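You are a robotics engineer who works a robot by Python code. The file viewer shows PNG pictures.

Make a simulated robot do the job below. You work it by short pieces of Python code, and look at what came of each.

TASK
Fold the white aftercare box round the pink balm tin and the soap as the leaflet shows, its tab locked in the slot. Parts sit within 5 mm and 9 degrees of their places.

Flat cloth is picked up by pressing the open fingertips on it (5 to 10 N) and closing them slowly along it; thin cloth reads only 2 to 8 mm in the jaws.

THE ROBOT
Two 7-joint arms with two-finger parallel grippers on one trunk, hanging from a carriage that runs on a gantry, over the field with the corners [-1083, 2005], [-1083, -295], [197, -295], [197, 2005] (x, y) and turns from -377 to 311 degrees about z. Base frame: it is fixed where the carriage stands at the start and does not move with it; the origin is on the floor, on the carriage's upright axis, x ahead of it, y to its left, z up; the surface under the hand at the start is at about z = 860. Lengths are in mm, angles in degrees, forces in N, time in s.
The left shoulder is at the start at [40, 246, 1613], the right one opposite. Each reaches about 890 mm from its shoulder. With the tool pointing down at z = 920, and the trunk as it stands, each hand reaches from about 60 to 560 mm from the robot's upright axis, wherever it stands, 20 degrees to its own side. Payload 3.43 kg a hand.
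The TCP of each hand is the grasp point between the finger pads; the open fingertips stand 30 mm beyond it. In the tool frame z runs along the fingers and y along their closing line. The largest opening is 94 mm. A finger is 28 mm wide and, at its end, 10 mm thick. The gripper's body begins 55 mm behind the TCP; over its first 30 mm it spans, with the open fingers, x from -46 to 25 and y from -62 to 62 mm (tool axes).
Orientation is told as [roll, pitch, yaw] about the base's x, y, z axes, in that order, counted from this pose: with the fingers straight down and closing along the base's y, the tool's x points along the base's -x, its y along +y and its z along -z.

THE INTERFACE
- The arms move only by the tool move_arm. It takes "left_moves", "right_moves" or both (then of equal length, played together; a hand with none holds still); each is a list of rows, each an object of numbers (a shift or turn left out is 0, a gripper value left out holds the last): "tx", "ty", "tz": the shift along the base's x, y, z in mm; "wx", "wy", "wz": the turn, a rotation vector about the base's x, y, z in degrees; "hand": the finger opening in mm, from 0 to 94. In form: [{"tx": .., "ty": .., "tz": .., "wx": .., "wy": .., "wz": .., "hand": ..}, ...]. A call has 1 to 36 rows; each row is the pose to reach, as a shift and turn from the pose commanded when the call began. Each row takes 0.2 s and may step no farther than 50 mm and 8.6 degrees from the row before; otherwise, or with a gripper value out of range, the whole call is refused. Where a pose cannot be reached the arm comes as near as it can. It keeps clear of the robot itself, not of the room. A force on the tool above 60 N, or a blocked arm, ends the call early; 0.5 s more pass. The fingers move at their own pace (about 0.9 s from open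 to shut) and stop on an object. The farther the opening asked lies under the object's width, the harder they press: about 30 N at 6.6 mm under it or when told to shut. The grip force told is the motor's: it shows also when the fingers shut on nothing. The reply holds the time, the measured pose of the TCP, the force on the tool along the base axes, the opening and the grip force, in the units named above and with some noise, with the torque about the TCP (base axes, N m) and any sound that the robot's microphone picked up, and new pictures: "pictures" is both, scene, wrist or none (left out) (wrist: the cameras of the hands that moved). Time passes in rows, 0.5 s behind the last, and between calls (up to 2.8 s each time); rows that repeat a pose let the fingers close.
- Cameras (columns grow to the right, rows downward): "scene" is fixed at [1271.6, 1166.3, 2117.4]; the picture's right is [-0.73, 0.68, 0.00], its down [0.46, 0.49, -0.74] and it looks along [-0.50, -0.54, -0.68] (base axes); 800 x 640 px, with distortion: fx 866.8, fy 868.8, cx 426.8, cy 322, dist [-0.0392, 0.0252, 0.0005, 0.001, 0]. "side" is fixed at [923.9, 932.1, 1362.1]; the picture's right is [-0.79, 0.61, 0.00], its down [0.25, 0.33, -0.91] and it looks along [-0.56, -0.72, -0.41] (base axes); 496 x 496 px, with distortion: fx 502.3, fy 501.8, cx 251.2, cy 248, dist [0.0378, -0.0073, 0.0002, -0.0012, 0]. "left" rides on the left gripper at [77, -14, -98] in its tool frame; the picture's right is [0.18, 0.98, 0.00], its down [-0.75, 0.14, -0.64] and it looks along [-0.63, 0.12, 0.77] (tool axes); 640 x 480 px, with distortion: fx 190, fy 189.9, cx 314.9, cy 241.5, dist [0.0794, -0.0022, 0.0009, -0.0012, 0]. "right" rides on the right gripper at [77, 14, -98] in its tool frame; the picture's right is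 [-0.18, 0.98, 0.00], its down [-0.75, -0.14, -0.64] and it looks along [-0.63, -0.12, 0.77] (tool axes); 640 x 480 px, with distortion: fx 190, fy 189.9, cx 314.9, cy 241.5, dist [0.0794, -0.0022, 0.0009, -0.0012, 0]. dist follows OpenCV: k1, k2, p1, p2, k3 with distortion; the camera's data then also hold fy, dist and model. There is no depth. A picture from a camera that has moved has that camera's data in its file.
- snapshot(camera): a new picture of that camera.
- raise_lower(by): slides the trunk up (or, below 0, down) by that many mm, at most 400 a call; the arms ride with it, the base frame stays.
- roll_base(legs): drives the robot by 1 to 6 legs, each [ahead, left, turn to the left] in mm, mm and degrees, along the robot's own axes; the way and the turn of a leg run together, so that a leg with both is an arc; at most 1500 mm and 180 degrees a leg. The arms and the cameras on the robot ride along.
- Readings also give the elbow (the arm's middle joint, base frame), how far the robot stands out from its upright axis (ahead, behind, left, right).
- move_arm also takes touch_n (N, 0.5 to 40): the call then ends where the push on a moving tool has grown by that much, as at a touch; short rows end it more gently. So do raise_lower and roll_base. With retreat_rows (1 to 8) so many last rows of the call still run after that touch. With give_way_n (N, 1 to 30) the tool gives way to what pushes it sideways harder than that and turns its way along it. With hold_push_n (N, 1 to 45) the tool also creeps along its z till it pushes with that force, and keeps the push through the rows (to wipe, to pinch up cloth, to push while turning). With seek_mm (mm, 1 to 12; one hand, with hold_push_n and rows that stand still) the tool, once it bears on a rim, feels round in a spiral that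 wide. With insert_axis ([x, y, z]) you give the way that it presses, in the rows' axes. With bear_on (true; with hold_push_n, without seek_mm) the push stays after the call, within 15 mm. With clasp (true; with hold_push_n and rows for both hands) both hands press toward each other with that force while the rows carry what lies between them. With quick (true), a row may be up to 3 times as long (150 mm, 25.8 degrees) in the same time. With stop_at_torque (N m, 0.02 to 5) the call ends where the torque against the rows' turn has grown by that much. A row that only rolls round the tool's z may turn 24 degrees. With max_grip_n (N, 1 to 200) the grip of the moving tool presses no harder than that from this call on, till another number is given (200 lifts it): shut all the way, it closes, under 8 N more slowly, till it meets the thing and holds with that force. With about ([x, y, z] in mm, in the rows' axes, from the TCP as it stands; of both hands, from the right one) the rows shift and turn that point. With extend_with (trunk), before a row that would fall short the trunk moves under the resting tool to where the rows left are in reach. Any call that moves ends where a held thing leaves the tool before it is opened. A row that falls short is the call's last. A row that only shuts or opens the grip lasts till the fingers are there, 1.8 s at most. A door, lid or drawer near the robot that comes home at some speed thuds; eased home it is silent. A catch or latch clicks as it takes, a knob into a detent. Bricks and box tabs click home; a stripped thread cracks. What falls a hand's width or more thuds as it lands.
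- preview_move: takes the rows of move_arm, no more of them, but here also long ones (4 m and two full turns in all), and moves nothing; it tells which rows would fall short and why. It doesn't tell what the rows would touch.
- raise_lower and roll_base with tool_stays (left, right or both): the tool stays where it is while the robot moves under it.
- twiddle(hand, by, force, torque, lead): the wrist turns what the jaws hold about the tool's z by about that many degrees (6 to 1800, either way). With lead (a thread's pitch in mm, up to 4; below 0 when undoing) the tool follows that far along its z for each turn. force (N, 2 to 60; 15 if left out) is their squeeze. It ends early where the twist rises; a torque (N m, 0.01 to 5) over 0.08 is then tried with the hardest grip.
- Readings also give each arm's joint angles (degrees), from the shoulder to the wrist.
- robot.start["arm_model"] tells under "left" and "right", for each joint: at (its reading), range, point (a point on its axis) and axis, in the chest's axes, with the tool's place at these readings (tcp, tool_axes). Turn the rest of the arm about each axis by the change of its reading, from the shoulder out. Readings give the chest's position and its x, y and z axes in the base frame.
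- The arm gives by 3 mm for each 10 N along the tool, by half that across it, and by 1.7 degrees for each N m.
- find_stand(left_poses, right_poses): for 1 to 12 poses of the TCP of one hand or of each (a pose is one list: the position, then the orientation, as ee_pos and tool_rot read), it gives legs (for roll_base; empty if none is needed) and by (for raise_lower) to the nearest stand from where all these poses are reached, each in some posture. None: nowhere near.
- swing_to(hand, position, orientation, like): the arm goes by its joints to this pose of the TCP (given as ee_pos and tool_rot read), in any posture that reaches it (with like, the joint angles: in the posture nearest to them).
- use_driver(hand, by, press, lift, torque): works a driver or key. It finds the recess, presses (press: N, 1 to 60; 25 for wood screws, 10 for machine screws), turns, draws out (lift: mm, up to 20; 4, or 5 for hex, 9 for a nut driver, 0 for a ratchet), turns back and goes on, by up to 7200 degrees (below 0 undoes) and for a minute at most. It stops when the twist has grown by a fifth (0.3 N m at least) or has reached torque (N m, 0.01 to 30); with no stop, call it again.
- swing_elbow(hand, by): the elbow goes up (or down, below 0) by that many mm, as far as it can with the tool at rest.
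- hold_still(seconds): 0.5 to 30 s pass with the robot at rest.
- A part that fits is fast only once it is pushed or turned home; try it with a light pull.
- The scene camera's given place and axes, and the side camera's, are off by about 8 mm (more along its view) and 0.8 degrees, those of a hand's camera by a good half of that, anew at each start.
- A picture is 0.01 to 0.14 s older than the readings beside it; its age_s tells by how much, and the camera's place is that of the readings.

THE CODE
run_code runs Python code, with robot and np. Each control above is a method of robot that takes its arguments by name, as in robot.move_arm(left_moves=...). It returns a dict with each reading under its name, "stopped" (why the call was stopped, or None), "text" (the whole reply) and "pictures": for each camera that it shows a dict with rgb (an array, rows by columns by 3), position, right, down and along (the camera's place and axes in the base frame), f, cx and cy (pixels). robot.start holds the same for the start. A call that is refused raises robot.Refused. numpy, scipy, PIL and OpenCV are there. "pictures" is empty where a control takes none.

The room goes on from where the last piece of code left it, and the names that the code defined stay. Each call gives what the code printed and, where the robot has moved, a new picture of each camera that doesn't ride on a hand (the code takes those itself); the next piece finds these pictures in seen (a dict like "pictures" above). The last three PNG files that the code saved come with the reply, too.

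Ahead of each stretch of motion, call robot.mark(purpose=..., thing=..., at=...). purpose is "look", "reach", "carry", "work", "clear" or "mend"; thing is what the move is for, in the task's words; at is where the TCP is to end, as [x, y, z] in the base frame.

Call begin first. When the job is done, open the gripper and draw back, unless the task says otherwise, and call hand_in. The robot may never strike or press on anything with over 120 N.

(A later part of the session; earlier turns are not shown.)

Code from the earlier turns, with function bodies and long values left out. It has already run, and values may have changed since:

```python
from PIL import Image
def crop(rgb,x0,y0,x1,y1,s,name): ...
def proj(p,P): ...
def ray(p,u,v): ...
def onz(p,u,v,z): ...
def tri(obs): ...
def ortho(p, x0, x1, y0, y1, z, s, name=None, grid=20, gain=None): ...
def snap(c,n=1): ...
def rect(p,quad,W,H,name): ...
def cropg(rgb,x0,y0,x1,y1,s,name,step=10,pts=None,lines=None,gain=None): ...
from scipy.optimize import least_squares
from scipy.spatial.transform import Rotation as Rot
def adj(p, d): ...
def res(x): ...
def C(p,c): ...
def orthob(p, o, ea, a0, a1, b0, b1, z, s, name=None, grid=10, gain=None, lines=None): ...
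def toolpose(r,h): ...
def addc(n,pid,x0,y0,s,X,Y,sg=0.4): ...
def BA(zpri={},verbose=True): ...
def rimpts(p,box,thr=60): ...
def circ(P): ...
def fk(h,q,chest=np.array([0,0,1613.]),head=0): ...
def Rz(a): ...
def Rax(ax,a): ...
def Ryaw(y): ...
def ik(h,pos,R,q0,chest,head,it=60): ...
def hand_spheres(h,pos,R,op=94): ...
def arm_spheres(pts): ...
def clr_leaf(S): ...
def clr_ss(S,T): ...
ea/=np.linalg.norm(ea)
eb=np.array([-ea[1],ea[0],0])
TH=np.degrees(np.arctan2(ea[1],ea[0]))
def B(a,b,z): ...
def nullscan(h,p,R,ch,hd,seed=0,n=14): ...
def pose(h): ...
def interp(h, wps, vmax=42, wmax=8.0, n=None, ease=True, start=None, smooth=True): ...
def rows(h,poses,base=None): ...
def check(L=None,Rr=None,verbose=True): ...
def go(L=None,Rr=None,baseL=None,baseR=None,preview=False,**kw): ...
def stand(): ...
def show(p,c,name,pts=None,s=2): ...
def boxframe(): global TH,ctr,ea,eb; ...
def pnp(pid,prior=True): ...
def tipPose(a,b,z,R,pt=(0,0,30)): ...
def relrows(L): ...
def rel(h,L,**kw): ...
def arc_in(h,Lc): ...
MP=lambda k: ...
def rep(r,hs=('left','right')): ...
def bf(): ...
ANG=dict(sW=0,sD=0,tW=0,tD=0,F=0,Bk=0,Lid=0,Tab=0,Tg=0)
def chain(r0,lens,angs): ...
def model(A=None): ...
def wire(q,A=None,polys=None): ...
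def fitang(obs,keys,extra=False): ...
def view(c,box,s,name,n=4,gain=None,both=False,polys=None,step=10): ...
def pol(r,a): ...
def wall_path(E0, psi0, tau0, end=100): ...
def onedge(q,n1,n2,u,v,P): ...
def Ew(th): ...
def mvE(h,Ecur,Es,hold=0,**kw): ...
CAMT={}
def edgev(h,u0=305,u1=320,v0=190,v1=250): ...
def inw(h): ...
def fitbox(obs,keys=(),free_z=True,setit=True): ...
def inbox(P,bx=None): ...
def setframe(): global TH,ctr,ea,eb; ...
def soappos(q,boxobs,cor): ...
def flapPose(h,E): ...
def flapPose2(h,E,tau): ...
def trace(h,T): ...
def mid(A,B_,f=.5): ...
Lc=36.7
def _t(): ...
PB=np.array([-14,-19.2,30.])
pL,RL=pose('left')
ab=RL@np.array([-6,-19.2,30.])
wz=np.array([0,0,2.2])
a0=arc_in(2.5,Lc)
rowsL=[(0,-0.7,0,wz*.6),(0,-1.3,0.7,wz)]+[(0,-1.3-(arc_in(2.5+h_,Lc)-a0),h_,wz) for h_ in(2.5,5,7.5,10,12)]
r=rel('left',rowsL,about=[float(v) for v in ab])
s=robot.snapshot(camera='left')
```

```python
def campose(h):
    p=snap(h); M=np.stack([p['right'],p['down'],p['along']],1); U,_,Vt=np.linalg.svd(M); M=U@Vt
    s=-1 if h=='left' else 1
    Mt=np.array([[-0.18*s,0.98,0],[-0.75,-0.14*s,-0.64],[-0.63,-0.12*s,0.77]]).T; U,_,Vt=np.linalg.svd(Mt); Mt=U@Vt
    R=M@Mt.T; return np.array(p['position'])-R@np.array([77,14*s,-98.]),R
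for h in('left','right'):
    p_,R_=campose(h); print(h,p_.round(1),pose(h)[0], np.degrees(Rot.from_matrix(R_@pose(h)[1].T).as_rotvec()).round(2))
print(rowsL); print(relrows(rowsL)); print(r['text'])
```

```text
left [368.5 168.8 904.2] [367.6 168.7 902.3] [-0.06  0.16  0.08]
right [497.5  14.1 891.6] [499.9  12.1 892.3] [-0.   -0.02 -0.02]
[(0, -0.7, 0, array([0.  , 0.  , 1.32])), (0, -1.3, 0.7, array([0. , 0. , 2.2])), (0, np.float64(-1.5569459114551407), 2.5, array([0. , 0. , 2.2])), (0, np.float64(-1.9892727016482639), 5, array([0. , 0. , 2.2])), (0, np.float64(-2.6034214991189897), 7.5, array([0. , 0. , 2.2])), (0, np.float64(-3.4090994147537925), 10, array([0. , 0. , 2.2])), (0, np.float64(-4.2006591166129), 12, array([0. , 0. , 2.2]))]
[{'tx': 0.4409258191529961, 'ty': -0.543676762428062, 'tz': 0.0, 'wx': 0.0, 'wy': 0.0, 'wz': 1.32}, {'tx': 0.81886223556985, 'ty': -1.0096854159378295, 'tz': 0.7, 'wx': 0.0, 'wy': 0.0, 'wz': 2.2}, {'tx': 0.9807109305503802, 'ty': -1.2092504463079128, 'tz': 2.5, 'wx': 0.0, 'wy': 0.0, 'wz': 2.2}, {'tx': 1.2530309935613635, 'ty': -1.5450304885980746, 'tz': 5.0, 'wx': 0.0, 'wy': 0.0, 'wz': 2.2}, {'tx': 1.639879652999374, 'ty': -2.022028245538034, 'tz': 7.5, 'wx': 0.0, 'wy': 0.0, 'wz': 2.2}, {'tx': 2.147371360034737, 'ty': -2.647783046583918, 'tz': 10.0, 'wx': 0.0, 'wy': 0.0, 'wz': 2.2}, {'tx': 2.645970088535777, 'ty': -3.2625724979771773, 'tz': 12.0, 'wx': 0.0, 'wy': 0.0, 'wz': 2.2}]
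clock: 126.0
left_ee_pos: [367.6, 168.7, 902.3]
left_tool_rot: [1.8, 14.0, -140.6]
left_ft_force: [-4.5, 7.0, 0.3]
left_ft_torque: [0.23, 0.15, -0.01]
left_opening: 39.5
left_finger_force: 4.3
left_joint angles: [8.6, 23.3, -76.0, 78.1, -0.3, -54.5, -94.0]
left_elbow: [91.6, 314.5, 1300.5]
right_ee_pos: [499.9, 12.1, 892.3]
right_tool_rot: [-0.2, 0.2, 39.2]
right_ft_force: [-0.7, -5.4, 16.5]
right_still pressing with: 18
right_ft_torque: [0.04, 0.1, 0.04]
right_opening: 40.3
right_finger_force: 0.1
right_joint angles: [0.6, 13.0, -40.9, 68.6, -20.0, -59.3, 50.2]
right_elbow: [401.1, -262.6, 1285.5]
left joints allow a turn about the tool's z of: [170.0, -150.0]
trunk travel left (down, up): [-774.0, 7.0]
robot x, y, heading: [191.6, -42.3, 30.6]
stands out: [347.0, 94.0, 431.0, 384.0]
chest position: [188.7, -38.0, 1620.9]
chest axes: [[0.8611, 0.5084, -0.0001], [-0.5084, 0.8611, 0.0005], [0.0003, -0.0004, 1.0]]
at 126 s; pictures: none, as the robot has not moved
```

```python
def cmdE(t_,P,F=1.3,kb=1.0,kz=3.3,Lw=36.7):
    c,s=np.cos(np.radians(t_)),np.sin(np.radians(t_)); return np.array([Lw*c-(P*c+F*s)/kb, Lw*s-(P*s-F*c)/kz])
E0=np.array([27.7,11.5])
pts=[np.array([26.8,11.9]),np.array([26.0,13.0]),cmdE(25,8),cmdE(31,7.5),cmdE(38,7),cmdE(45,6)]
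robot.mark(purpose='work',thing='front wall of the aftercare box',at=[float(v) for v in pose('left')[0]+(pts[-1][0]-E0[0])*eb+[0,0,pts[-1][1]-E0[1]]])
r=rel('left',[(0,*(q_-E0)) for q_ in pts]); E0=pts[-1]
ANG['F']=45
view('left',(230,60,420,280),5,'a.png',both=False); view('side',(180,230,280,310),10,'c.png',both=True)
```

```text
t 127.8 stopped: None
 left: pos[376.9 158.3 919.3] rot[2.7, 14.0, -140.4] tip_abz[10.4 55.3 30.2] F_abz[-0.53 -0.34  0.5 ] T[-0.02, 0.02, 0.02] open 38.4 grip 0.0 q[9, 24, -75, 81, -1, -56, -94]
 right: pos[500.   12.1 892.4] rot[-0.2, 0.2, 39.2] tip_abz[   6.5 -134.6    2.4] F_abz[-5.2  0.1 15.7] T[0.03, 0.12, 0.01] open 40.3 grip 0.1 q[1, 13, -41, 69, -20, -59, 50]
at 128 s; pictures: scene, side, a.png, c.png
```

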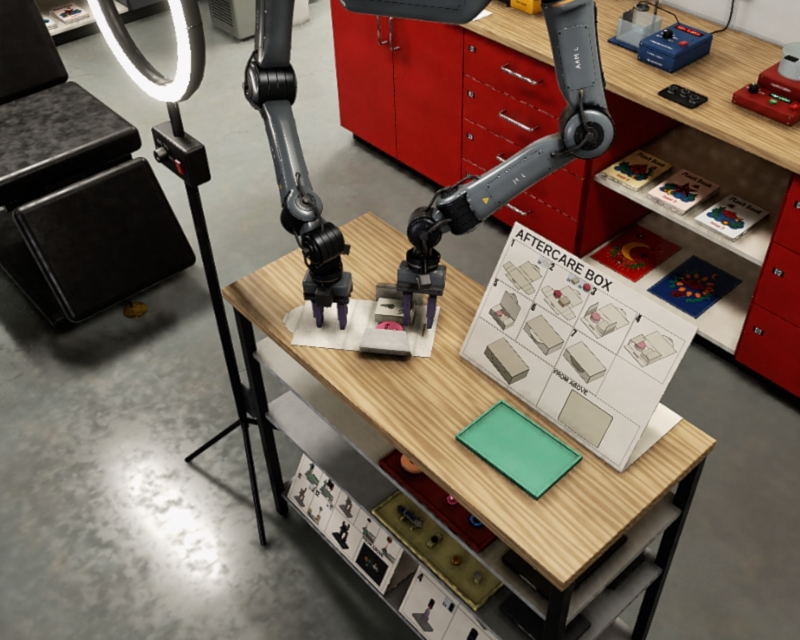

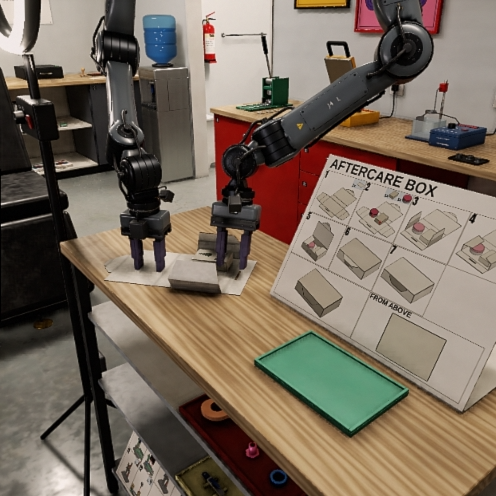

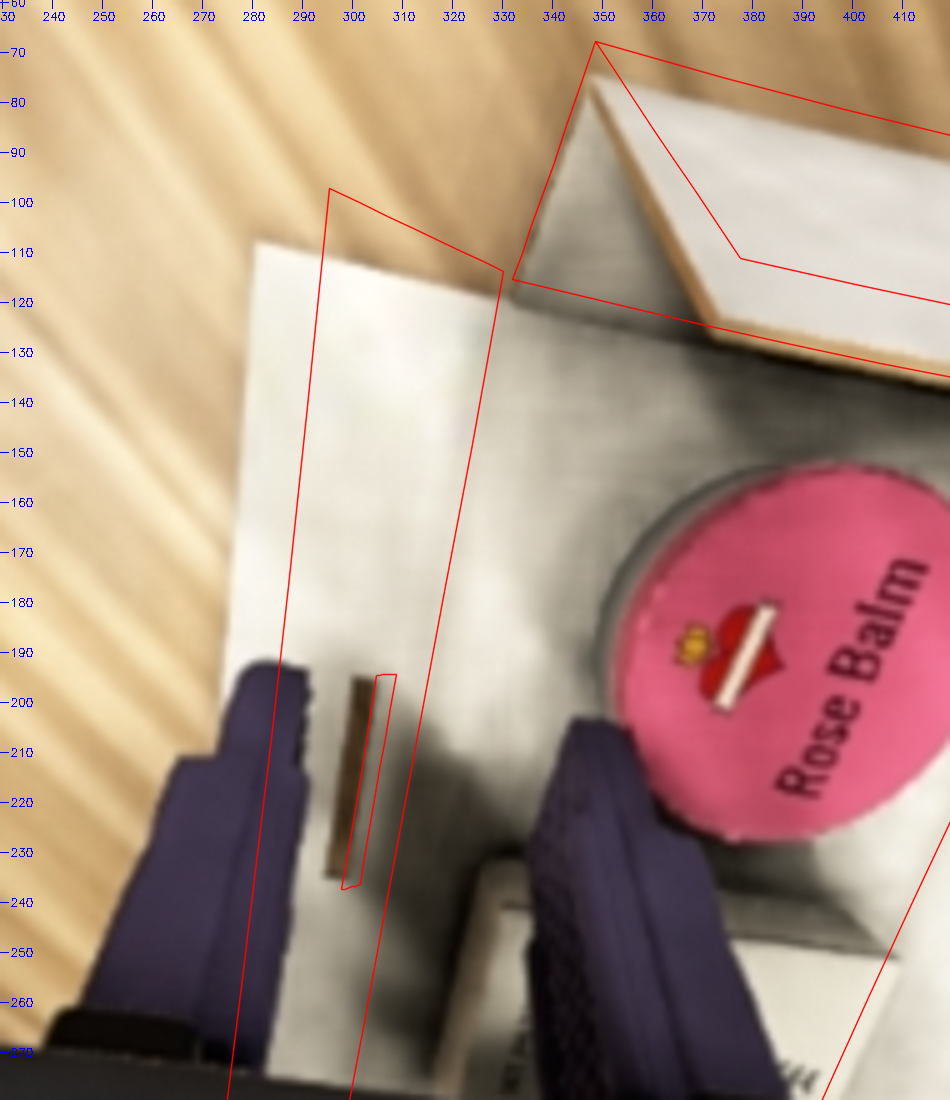

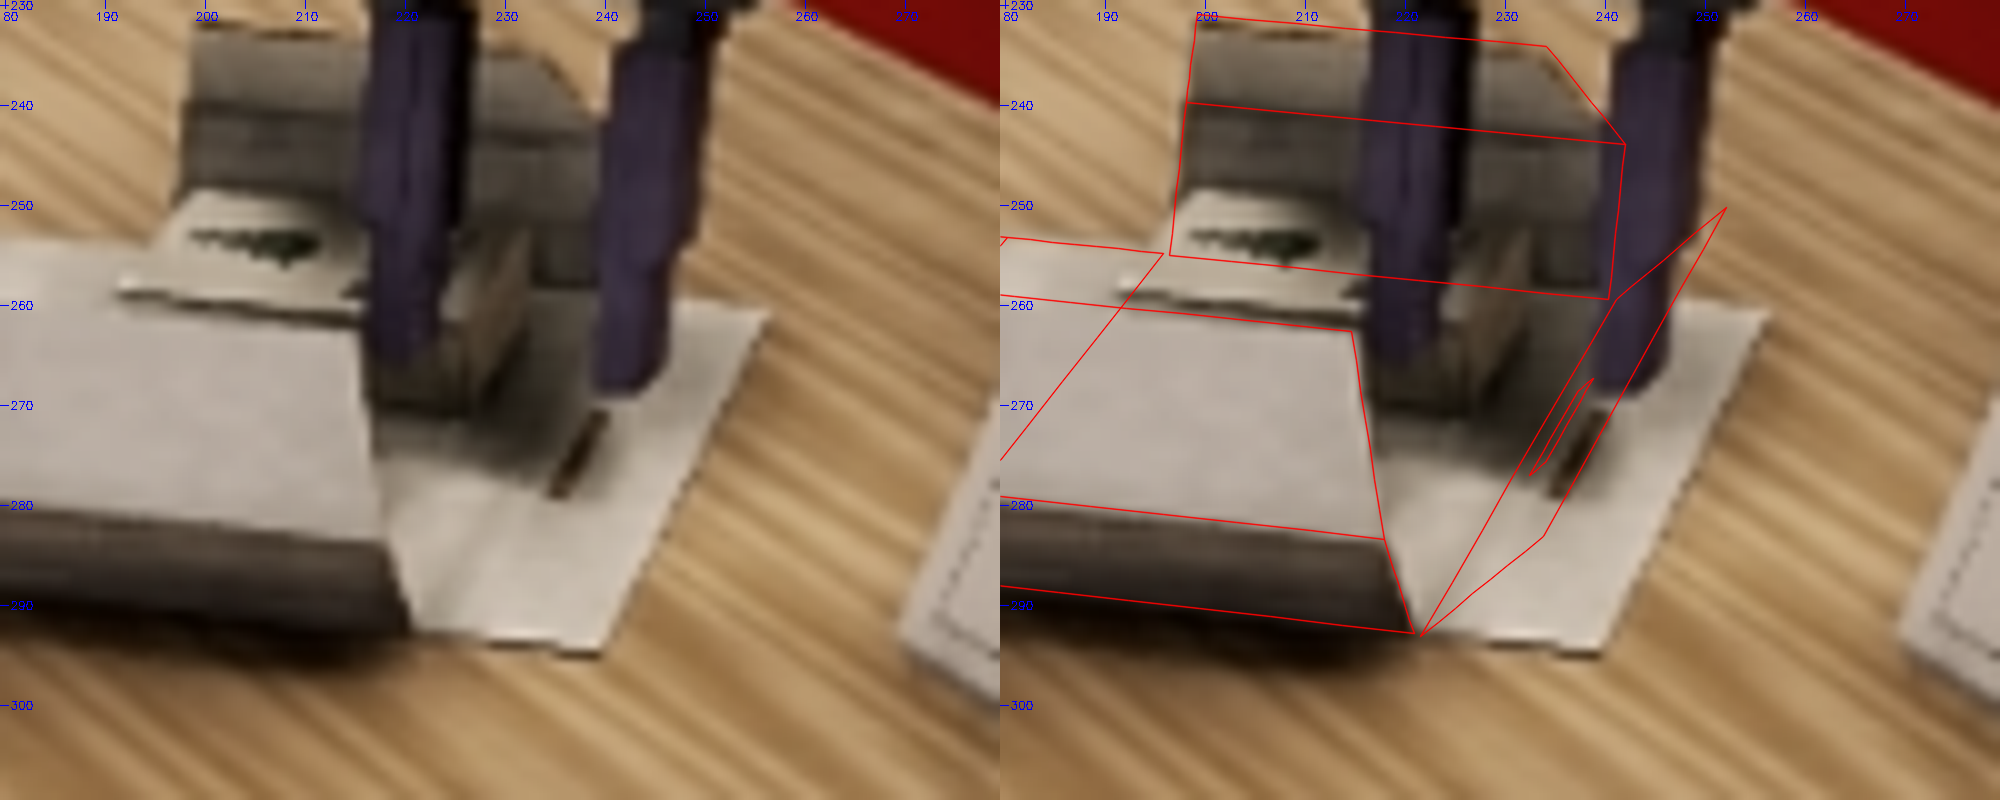

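```python
ANG['F']=0
p=snap('right',4); Image.fromarray(cropg(p['rgb'],330,90,530,290,6,None)).save('a.png')
p2=snap('left',4); Image.fromarray(cropg(p2['rgb'],260,90,480,300,5,None)).save('b.png')
PR,PL=p,p2
```

```text
at 128 s; pictures: a.png, b.png
```

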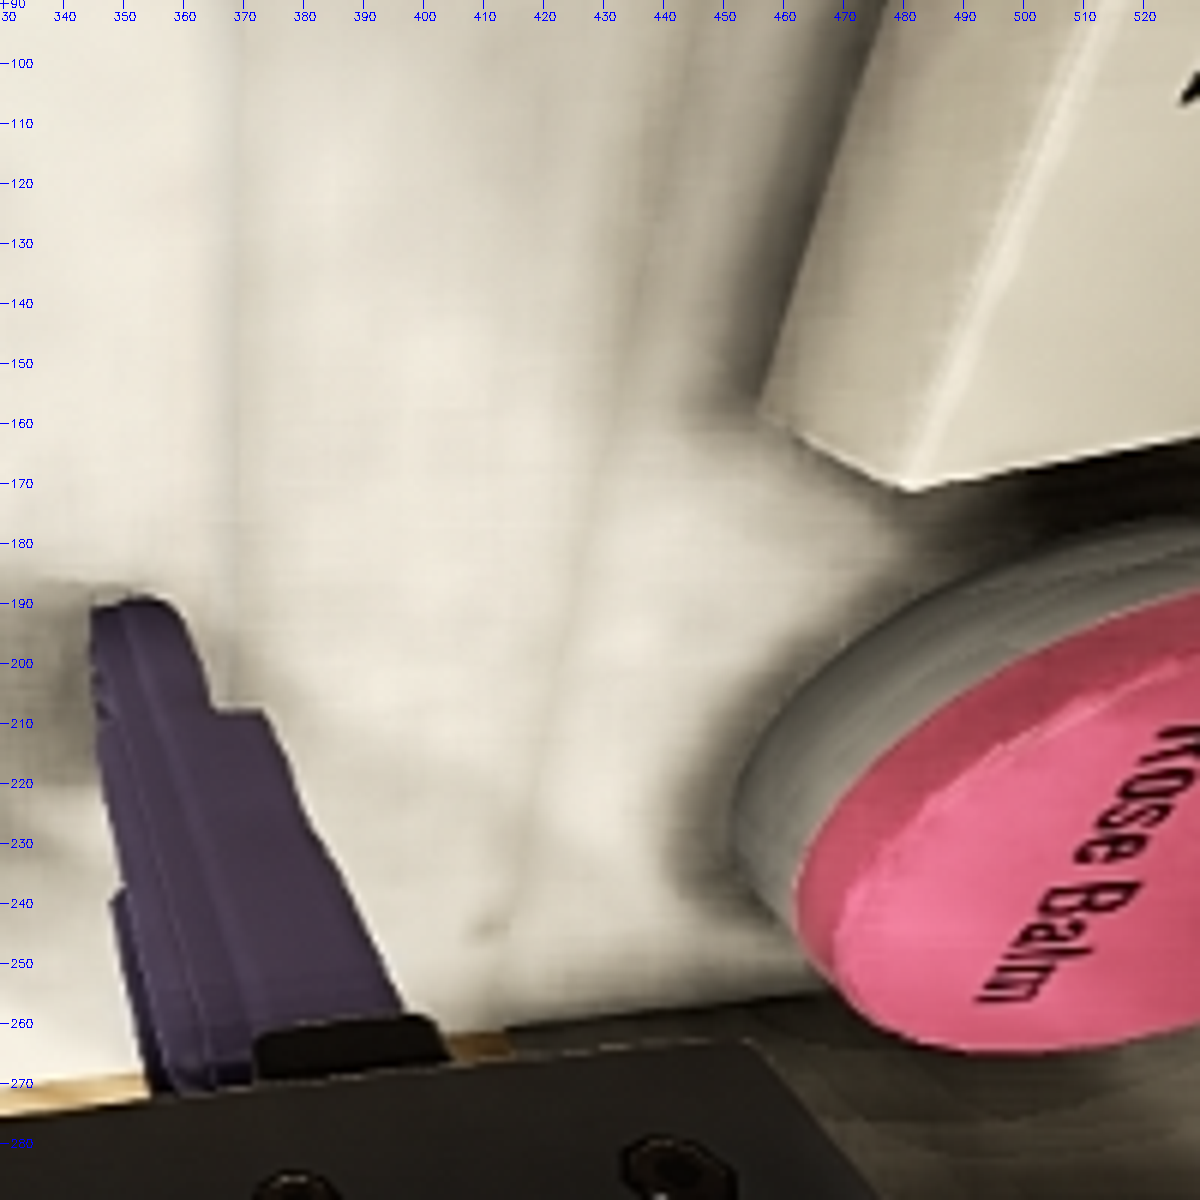

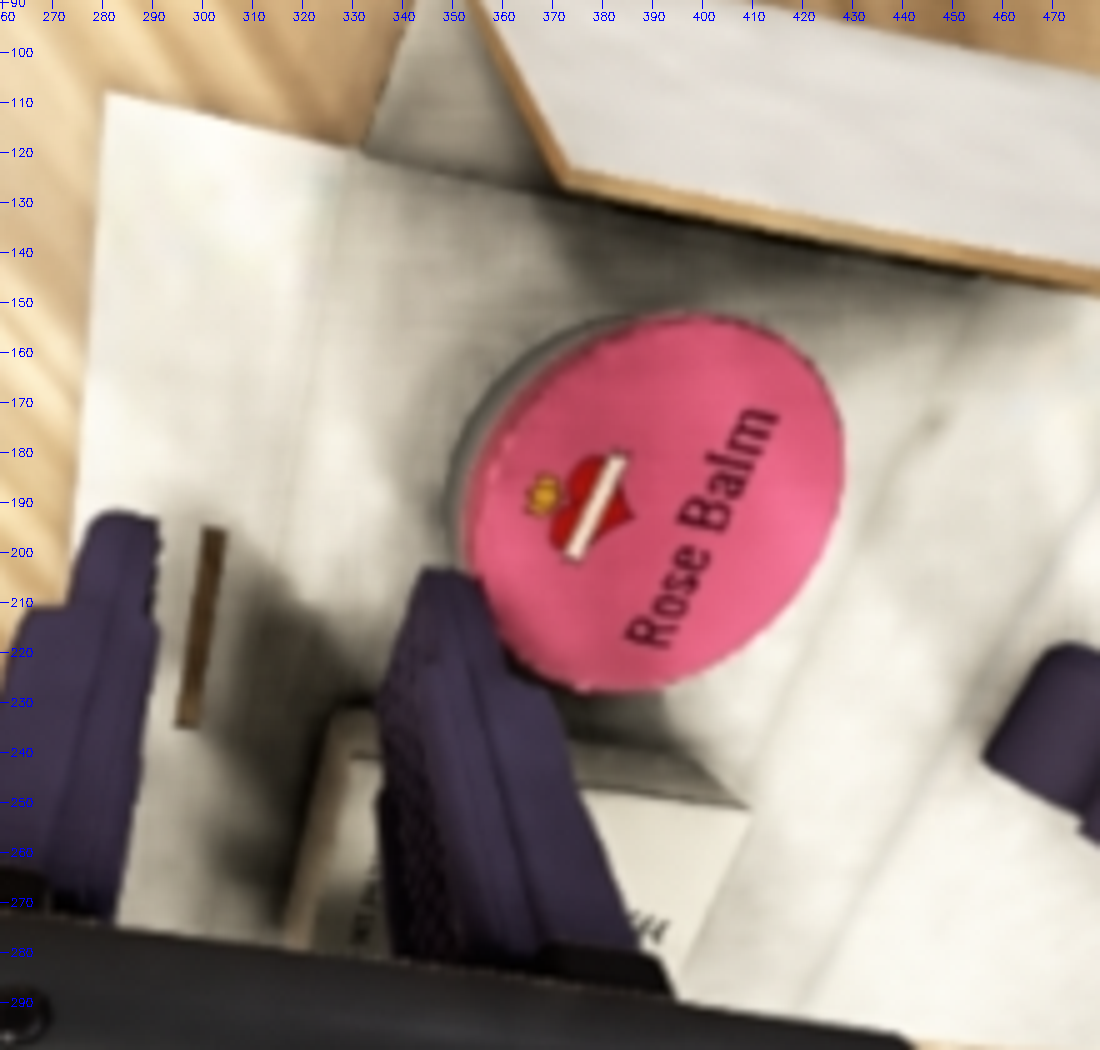

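```python
def toolcam(h,p=None,pos=None,R=None):
    if pos is None: pos,R=pose(h)
    q=dict(CAMT[h]); q['position']=pos+R@CAMT[h]['position']
    for k in('right','down','along'): q[k]=R@CAMT[h][k]
    if p is not None: q['rgb']=p['rgb']
    return q
pr_,Rr_=pose('right'); q=toolcam('right',PR); tip=pr_+30*Rr_[:,2]; zb=tip[2]
def ab_(P): d=P-tip; return np.round([d@ea,d@eb],1)
print('soap bottom corner',ab_(onz(q,456,158.5,zb)),'top corner',ab_(onz(q,481,171.5,zb+22.5)))
print('back crease',ab_(onz(q,428,175,zb)),ab_(onz(q,419,220,zb)),'lid crease',ab_(onz(q,368,150,zb)))
print('tin wall corner',ab_(onz(q,414,260.7,zb)))
pp=np.array([ab_(onz(q,u,v,zb)) for u,v in[(451.5,226),(455,213),(465,200),(480,189),(500,181),(455,238),(520,176)]])
f=lambda x:np.hypot(pp[:,0]-x[0],pp[:,1]-x[1])-x[2]
s=least_squares(f,[30,135,29]); print('tin bottom',s.x.round(1),s.fun.round(1))
print('finger corners',ab_(onz(q,344.5,191,zb)),ab_(onz(q,358,189,zb)))
pl_,Rl_=pose('left'); q=toolcam('left',PL); tip=pl_+30*Rl_[:,2]
for zb in(860.3,861.3,862.3):
    print(zb,[ab_(onz(q,u,v,zb)) for u,v in[(280.3,108),(274,188),(331.5,120),(302.3,195),(297.3,235)]])
```

```text
soap bottom corner [-21.6  89.3] top corner [-21.3  89.6]
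back crease [-14.4  75.1] [21.3 75.2] lid crease [-37.8  36.8]
tin wall corner [67.3 77.5]
tin bottom [ 25.8 126.3  27.7] [-0.8 -0.2  0.5  0.6 -0.5  0.5 -0.1]
finger corners [-14.   20.5] [-13.7  30. ]
860.3 [array([65.3, 34.9]), array([ 8.1, 35. ]), array([65.9, -3.8]), array([6.4, 9.7]), array([-33.8,   8.4])]
861.3 [array([65.2, 34.8]), array([ 8.3, 34.9]), array([65.8, -3.6]), array([6.6, 9.7]), array([-33.4,   8.5])]
862.3 [array([65.1, 34.7]), array([ 8.5, 34.8]), array([65.7, -3.5]), array([6.8, 9.8]), array([-32.9,   8.5])]
at 128 s; pictures: none, as the robot has not moved
```

```python
pl_,Rl_=pose('left'); pr_,Rr_=pose('right')
Rt=Rax(ea,-3.0)@Ryaw(TH-180)
wl=np.degrees(Rot.from_matrix(Rt@Rl_.T).as_rotvec()); print(wl)
tipl=Rl_@np.array([0,0,30.])
fr=np.array([0.08,0.25,0.5,0.75,0.93,1.0]); fz=np.array([0.0,0.08,0.3,0.62,0.88,1.0])
dL=np.array([-3,18.5,-23.5])
Lr=[]
for f_,g_ in zip(fr,fz):
    Rw=Rot.from_rotvec(np.radians(wl*f_)).as_matrix(); sh=tipl-Rw@tipl
    Lr.append((dL[0]*f_+sh@ea,dL[1]*f_+sh@eb,dL[2]*g_+sh[2],wl*f_))
Rw_=[(0,0,8),(-0.3,5,12,None,94),(-1,16,12.5,None,94),(-1.6,27.5,12,None,94),(-2,34.5,11,None,94),(-2,36.8,10.5,None,94)]
robot.mark(purpose='mend',thing='front wall of the aftercare box (hold the base down)',at=[float(v) for v in pr_+36.8*eb+[0,0,5]])
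r=robot.move_arm(left_moves=relrows(Lr),right_moves=relrows(Rw_)); rep(r)
PR=snap('right',4); Image.fromarray(cropg(PR['rgb'],330,90,530,290,6,None)).save('a.png')
PL=snap('left',4); Image.fromarray(cropg(PL['rgb'],250,80,430,270,6,None)).save('b.png')
```

```text
[-9.10227743 10.64135798 -0.59156862]
t 129.4 stopped: None
 left: pos[365.9 175.6 896.4] rot[3.4, -0.1, -140.8] tip_abz[ 5.4 75.2  6.5] F_abz[-0.29 -0.67 -0.3 ] T[-0.03, 0.0, -0.03] open 38.4 grip 0.2 q[6, 19, -56, 72, -28, -52, -90]
 right: pos[473.8  39.5 895.5] rot[-0.1, 0.3, 38.8] tip_abz[  3.4 -96.7   5.5] F_abz[-0.06 -0.08  0.5 ] T[-0.02, 0.02, -0.02] open 93.9 grip 0.1 q[1, 10, -44, 68, -17, -61, 51]
at 129 s; pictures: scene, side, a.png, b.png
```

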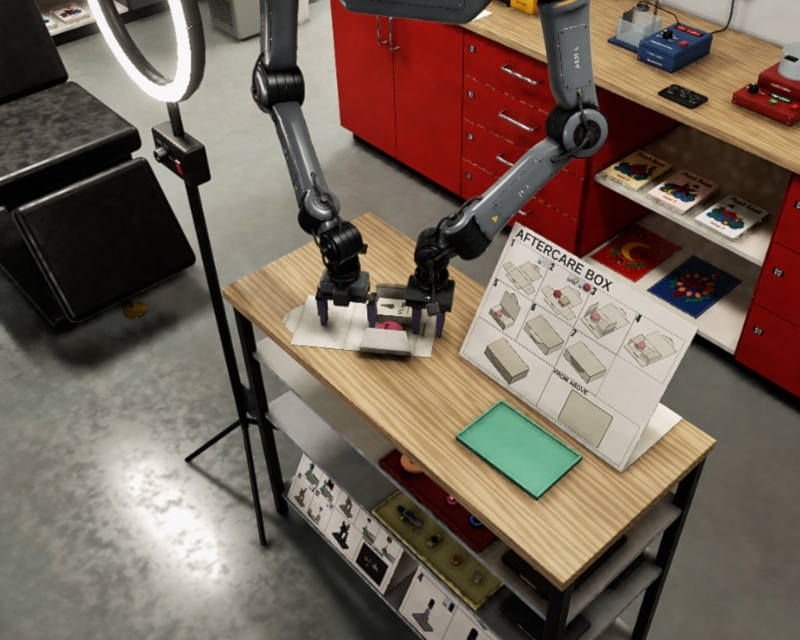

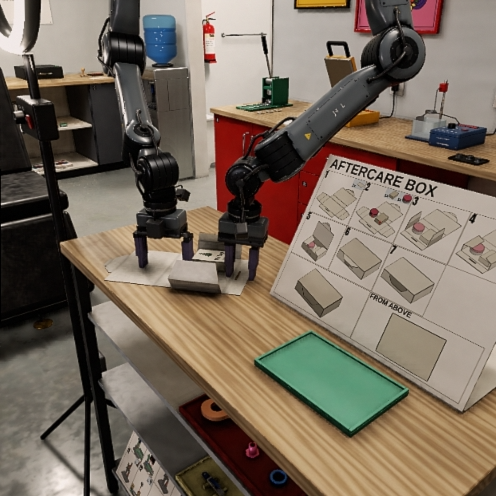

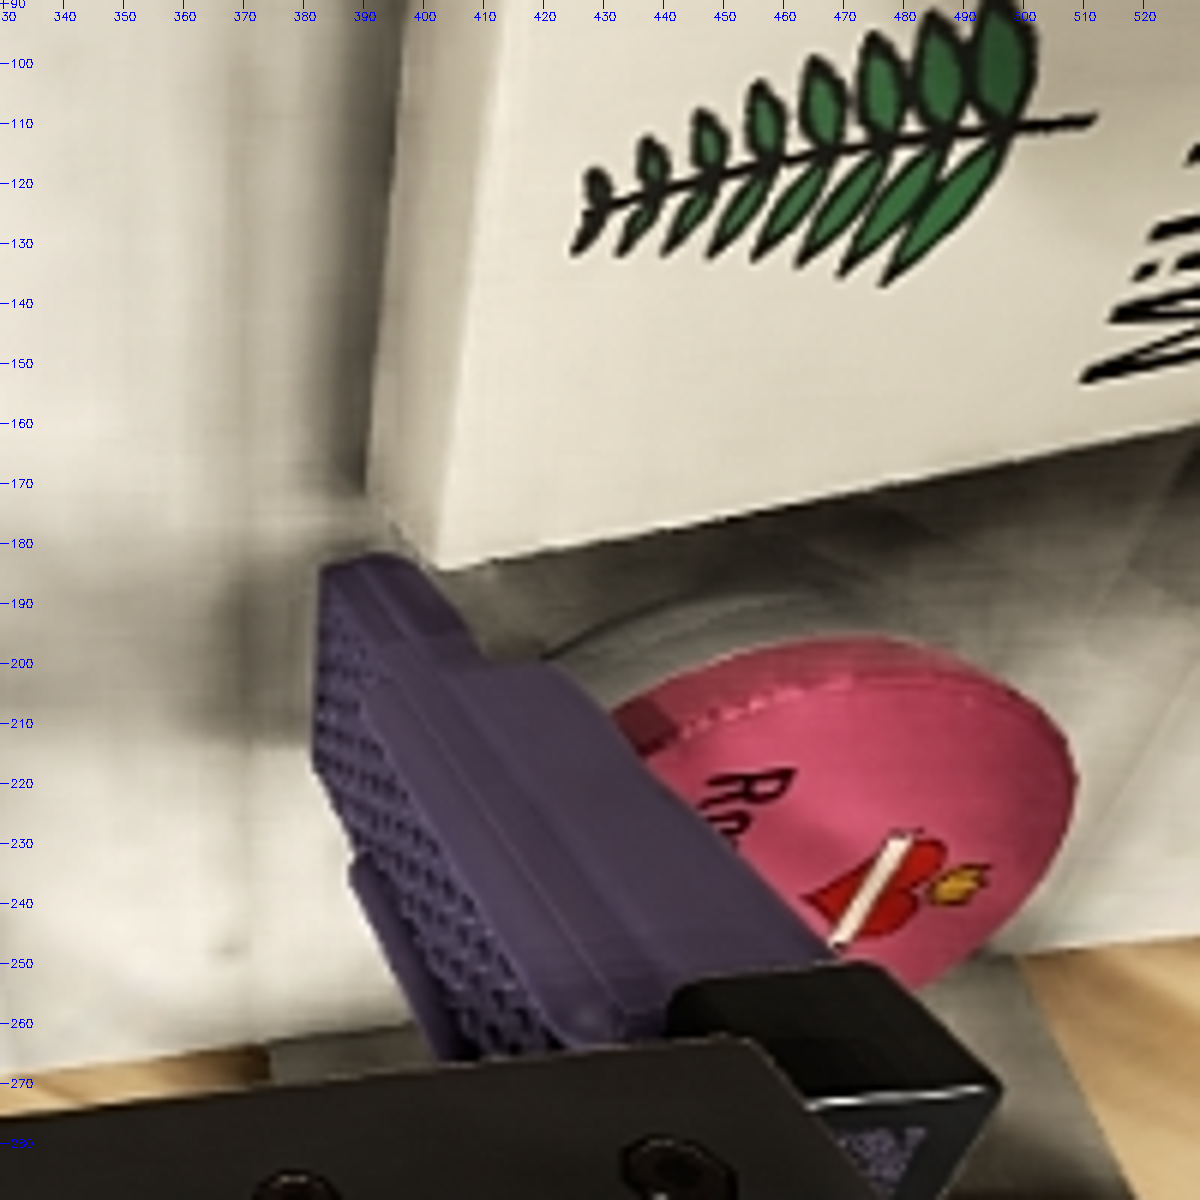

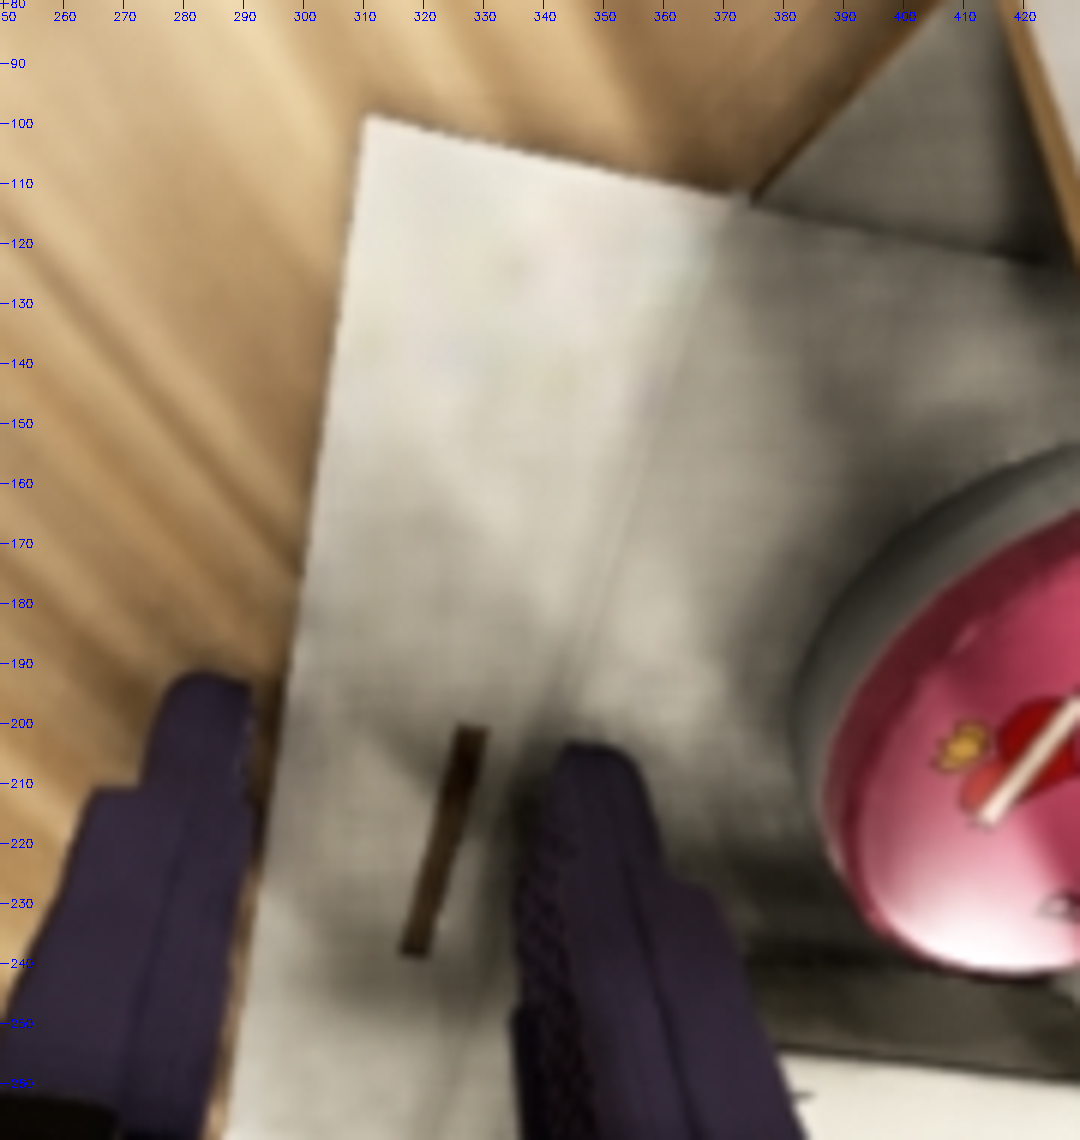

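```python
pr_,Rr_=pose('right'); q=toolcam('right',PR); tip=pr_+30*Rr_[:,2]
for dz in(3,4.5,6):
    zb=tip[2]-dz; print(dz,'soap bottom',ab_(onz(q,390.3,171.5,zb)),'top',ab_(onz(q,402.3,184.5,zb+22.5)),'tin wall corner',ab_(onz(q,374.3,263.3,zb)))
pl_,Rl_=pose('left'); q=toolcam('left',PL); tip=pl_+30*Rl_[:,2]
for dz in(3,5,7):
    zb=tip[2]-dz; print(dz,[ab_(onz(q,u,v,zb)) for u,v in[(310.2,98.3),(297.5,190),(289.8,250),(374.5,113.3),(328,200.5),(318.3,238.7)]])
```

```text
3 soap bottom [-20.1  52.2] top [-20.4  52.5] tin wall corner [68.2 42.2]
4.5 soap bottom [-19.4  52.7] top [-19.6  53.1] tin wall corner [69.9 42.5]
6 soap bottom [-18.8  53.2] top [-18.8  53.6] tin wall corner [71.5 42.9]
3 [array([69.1, 15.4]), array([16.2, 15.4]), array([-44.8,  14.4]), array([ 69.4, -22. ]), array([11.7, -8.8]), array([-27.1,  -9.3])]
5 [array([69. , 15.3]), array([15.3, 15.3]), array([-46.6,  14.3]), array([ 69.2, -22.6]), array([10.7, -9.3]), array([-28.7,  -9.8])]
7 [array([68.8, 15.2]), array([14.3, 15.2]), array([-48.5,  14.2]), array([ 69.1, -23.3]), array([ 9.7, -9.8]), array([-30.3, -10.2])]
at 129 s; pictures: none, as the robot has not moved
```

```python
robot.mark(purpose='work',thing='aftercare box base (hold it down)',at=[float(v) for v in pose('right')[0]-[0,0,4]])
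w=-0.7*ea
r=rel('right',[(0,0,-3,w),(0,0,-5,w),(0,0,-6,w)],hold_push_n=28,bear_on=True)
robot.mark(purpose='reach',thing='front wall of the aftercare box',at=[float(v) for v in pose('left')[0]-3.9*eb-[0,0,4.5]])
r=rel('left',[(0,-1.5,-2),(0,-2.2,-3.5),(0,-2.2,-5),(0,-2.2,-6.5),(0,-2.2,-8)],touch_n=2.5)
view('left',(250,160,390,260),8,'a.png')
if r['stopped']:
    r=rel('left',[(0,-1.5,0.4),(0,-3,0.4),(0,-4.5,0.4),(0,-6,0.4),(0,-7.5,0.4)],touch_n=4.5)
    view('left',(250,160,390,260),8,'b.png')
```

```text
t 130.4 stopped: None
 left: pos[367.  173.6 894.7] rot[3.4, -0.1, -140.8] tip_abz[ 5.  73.   4.8] F_abz[ 0.17 -0.27 -0.5 ] T[-0.03, -0.01, 0.03] open 38.4 grip 0.1 q[6, 19, -56, 72, -28, -52, -90]
 right: pos[473.7  40.6 891.5] rot[-0.1, 0.2, 38.9] tip_abz[  4.  -95.8   1.5] F_abz[-9.68 -2.57 34.1 ] T[0.16, 0.38, -0.06] open 93.1 grip 0.2 q[2, 10, -44, 67, -16, -60, 50]
t 131.9 stopped: stopped in row 5 (left hand): the force on the tool changed by as much
 left: pos[368.2 174.5 892. ] rot[3.5, -0.1, -140.8] tip_abz[ 6.5 72.8  2.1] F_abz[-0.02 -0.5   0.2 ] T[-0.04, 0.05, -0.01] open 38.4 grip 0.3 q[6, 19, -57, 71, -28, -52, -91]
 right: pos[473.8  40.7 891.5] rot[-0.1, 0.1, 39.1] tip_abz[  4.2 -95.8   1.5] F_abz[-8.23 -2.21 27.8 ] T[0.21, 0.35, -0.05] open 93.1 grip 0.0 q[2, 10, -44, 67, -16, -60, 50]
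t 133.3 stopped: stopped in row 5 (left hand): the force on the tool changed by as much
 left: pos[369.3 173.3 892.6] rot[2.8, -0.2, -140.7] tip_abz[ 6.5 71.6  2.6] F_abz[0.03 1.78 0.6 ] T[0.03, 0.08, 0.02] open 38.5 grip 1.2 q[6, 18, -57, 71, -28, -53, -90]
 right: pos[473.8  40.8 891.5] rot[-0.1, 0.1, 39.1] tip_abz[  4.3 -95.7   1.5] F_abz[-8.17 -2.77 28.1 ] T[0.21, 0.36, -0.06] open 93.1 grip 0.0 q[2, 10, -44, 67, -16, -60, 50]
at 133 s; pictures: scene, side, a.png, b.png
```

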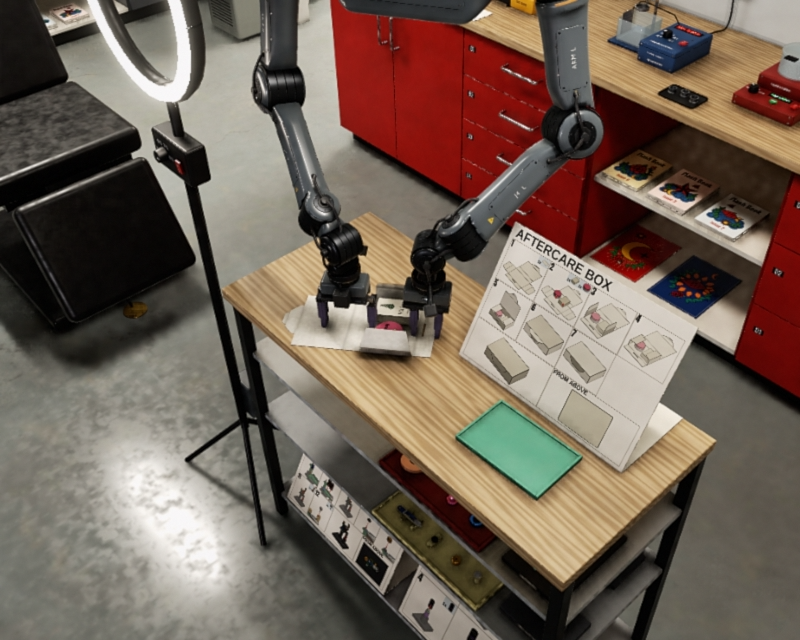

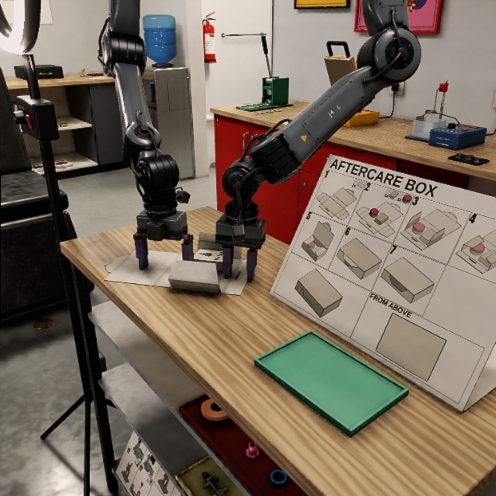

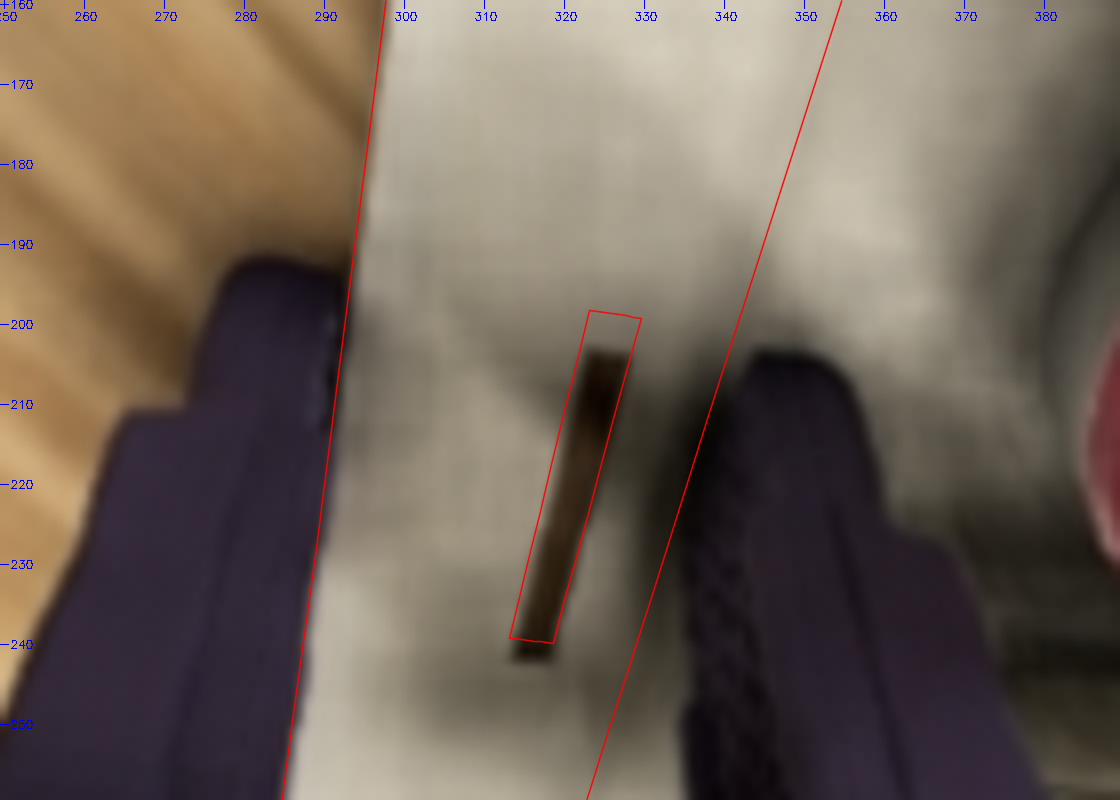

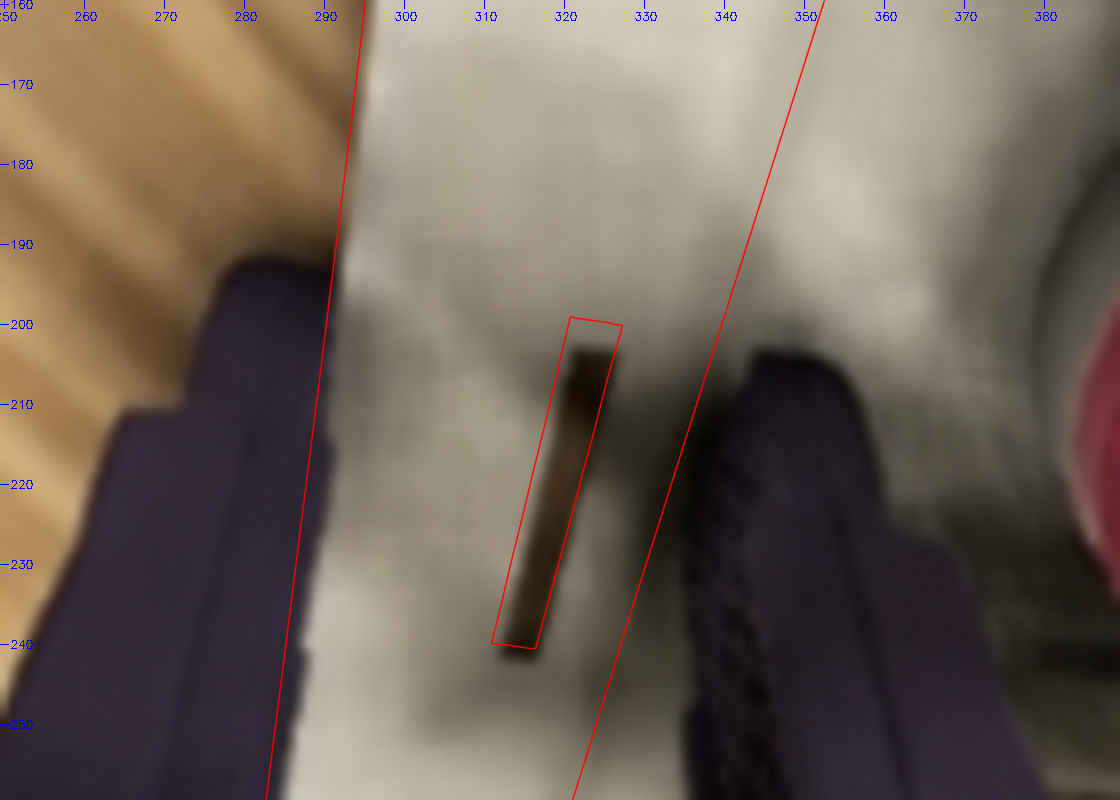

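```python
pL,RL=pose('left'); ab=RL@PB
robot.mark(purpose='work',thing='front wall of the aftercare box',at=[float(v) for v in pL-7*ea-3*eb+[0,0,13]])
w=-14*eb
rowsL=[(0,-0.8,-1.5),(0,-3.0,-2.0),(0,-3.2,-1.6,-1.5*eb),(0,-3.3,-1.0,-5*eb),(0,-3.3,-0.6,-9.5*eb),(0,-3.4,0.2,w)]+[(0,-3.3-arc_in(h_+2.5,Lc),h_,w) for h_ in(2.5,5.5,8.5,11)]
r=rel('left',rowsL,about=[float(v) for v in ab])
ANG['F']=20
view('left',(230,80,420,280),5,'a.png',both=False); view('side',(180,230,280,310),10,'c.png',both=True)
```

```text
t 136.2 stopped: None
 left: pos[366.9 162.5 905.2] rot[3.4, 14.0, -140.9] tip_abz[ 5.2 64.4 16.1] F_abz[-0.55 -0.2   0.2 ] T[0.01, -0.02, -0.02] open 38.1 grip 0.0 q[8, 24, -76, 79, 0, -53, -95]
 right: pos[474.   40.9 891.5] rot[-0.1, 0.1, 39.1] tip_abz[  4.5 -95.8   1.5] F_abz[-6.37 -1.66 27.4 ] T[0.16, 0.31, -0.06] open 93.1 grip 0.0 q[2, 10, -44, 67, -16, -60, 50]
at 136 s; pictures: scene, side, a.png, c.png
```

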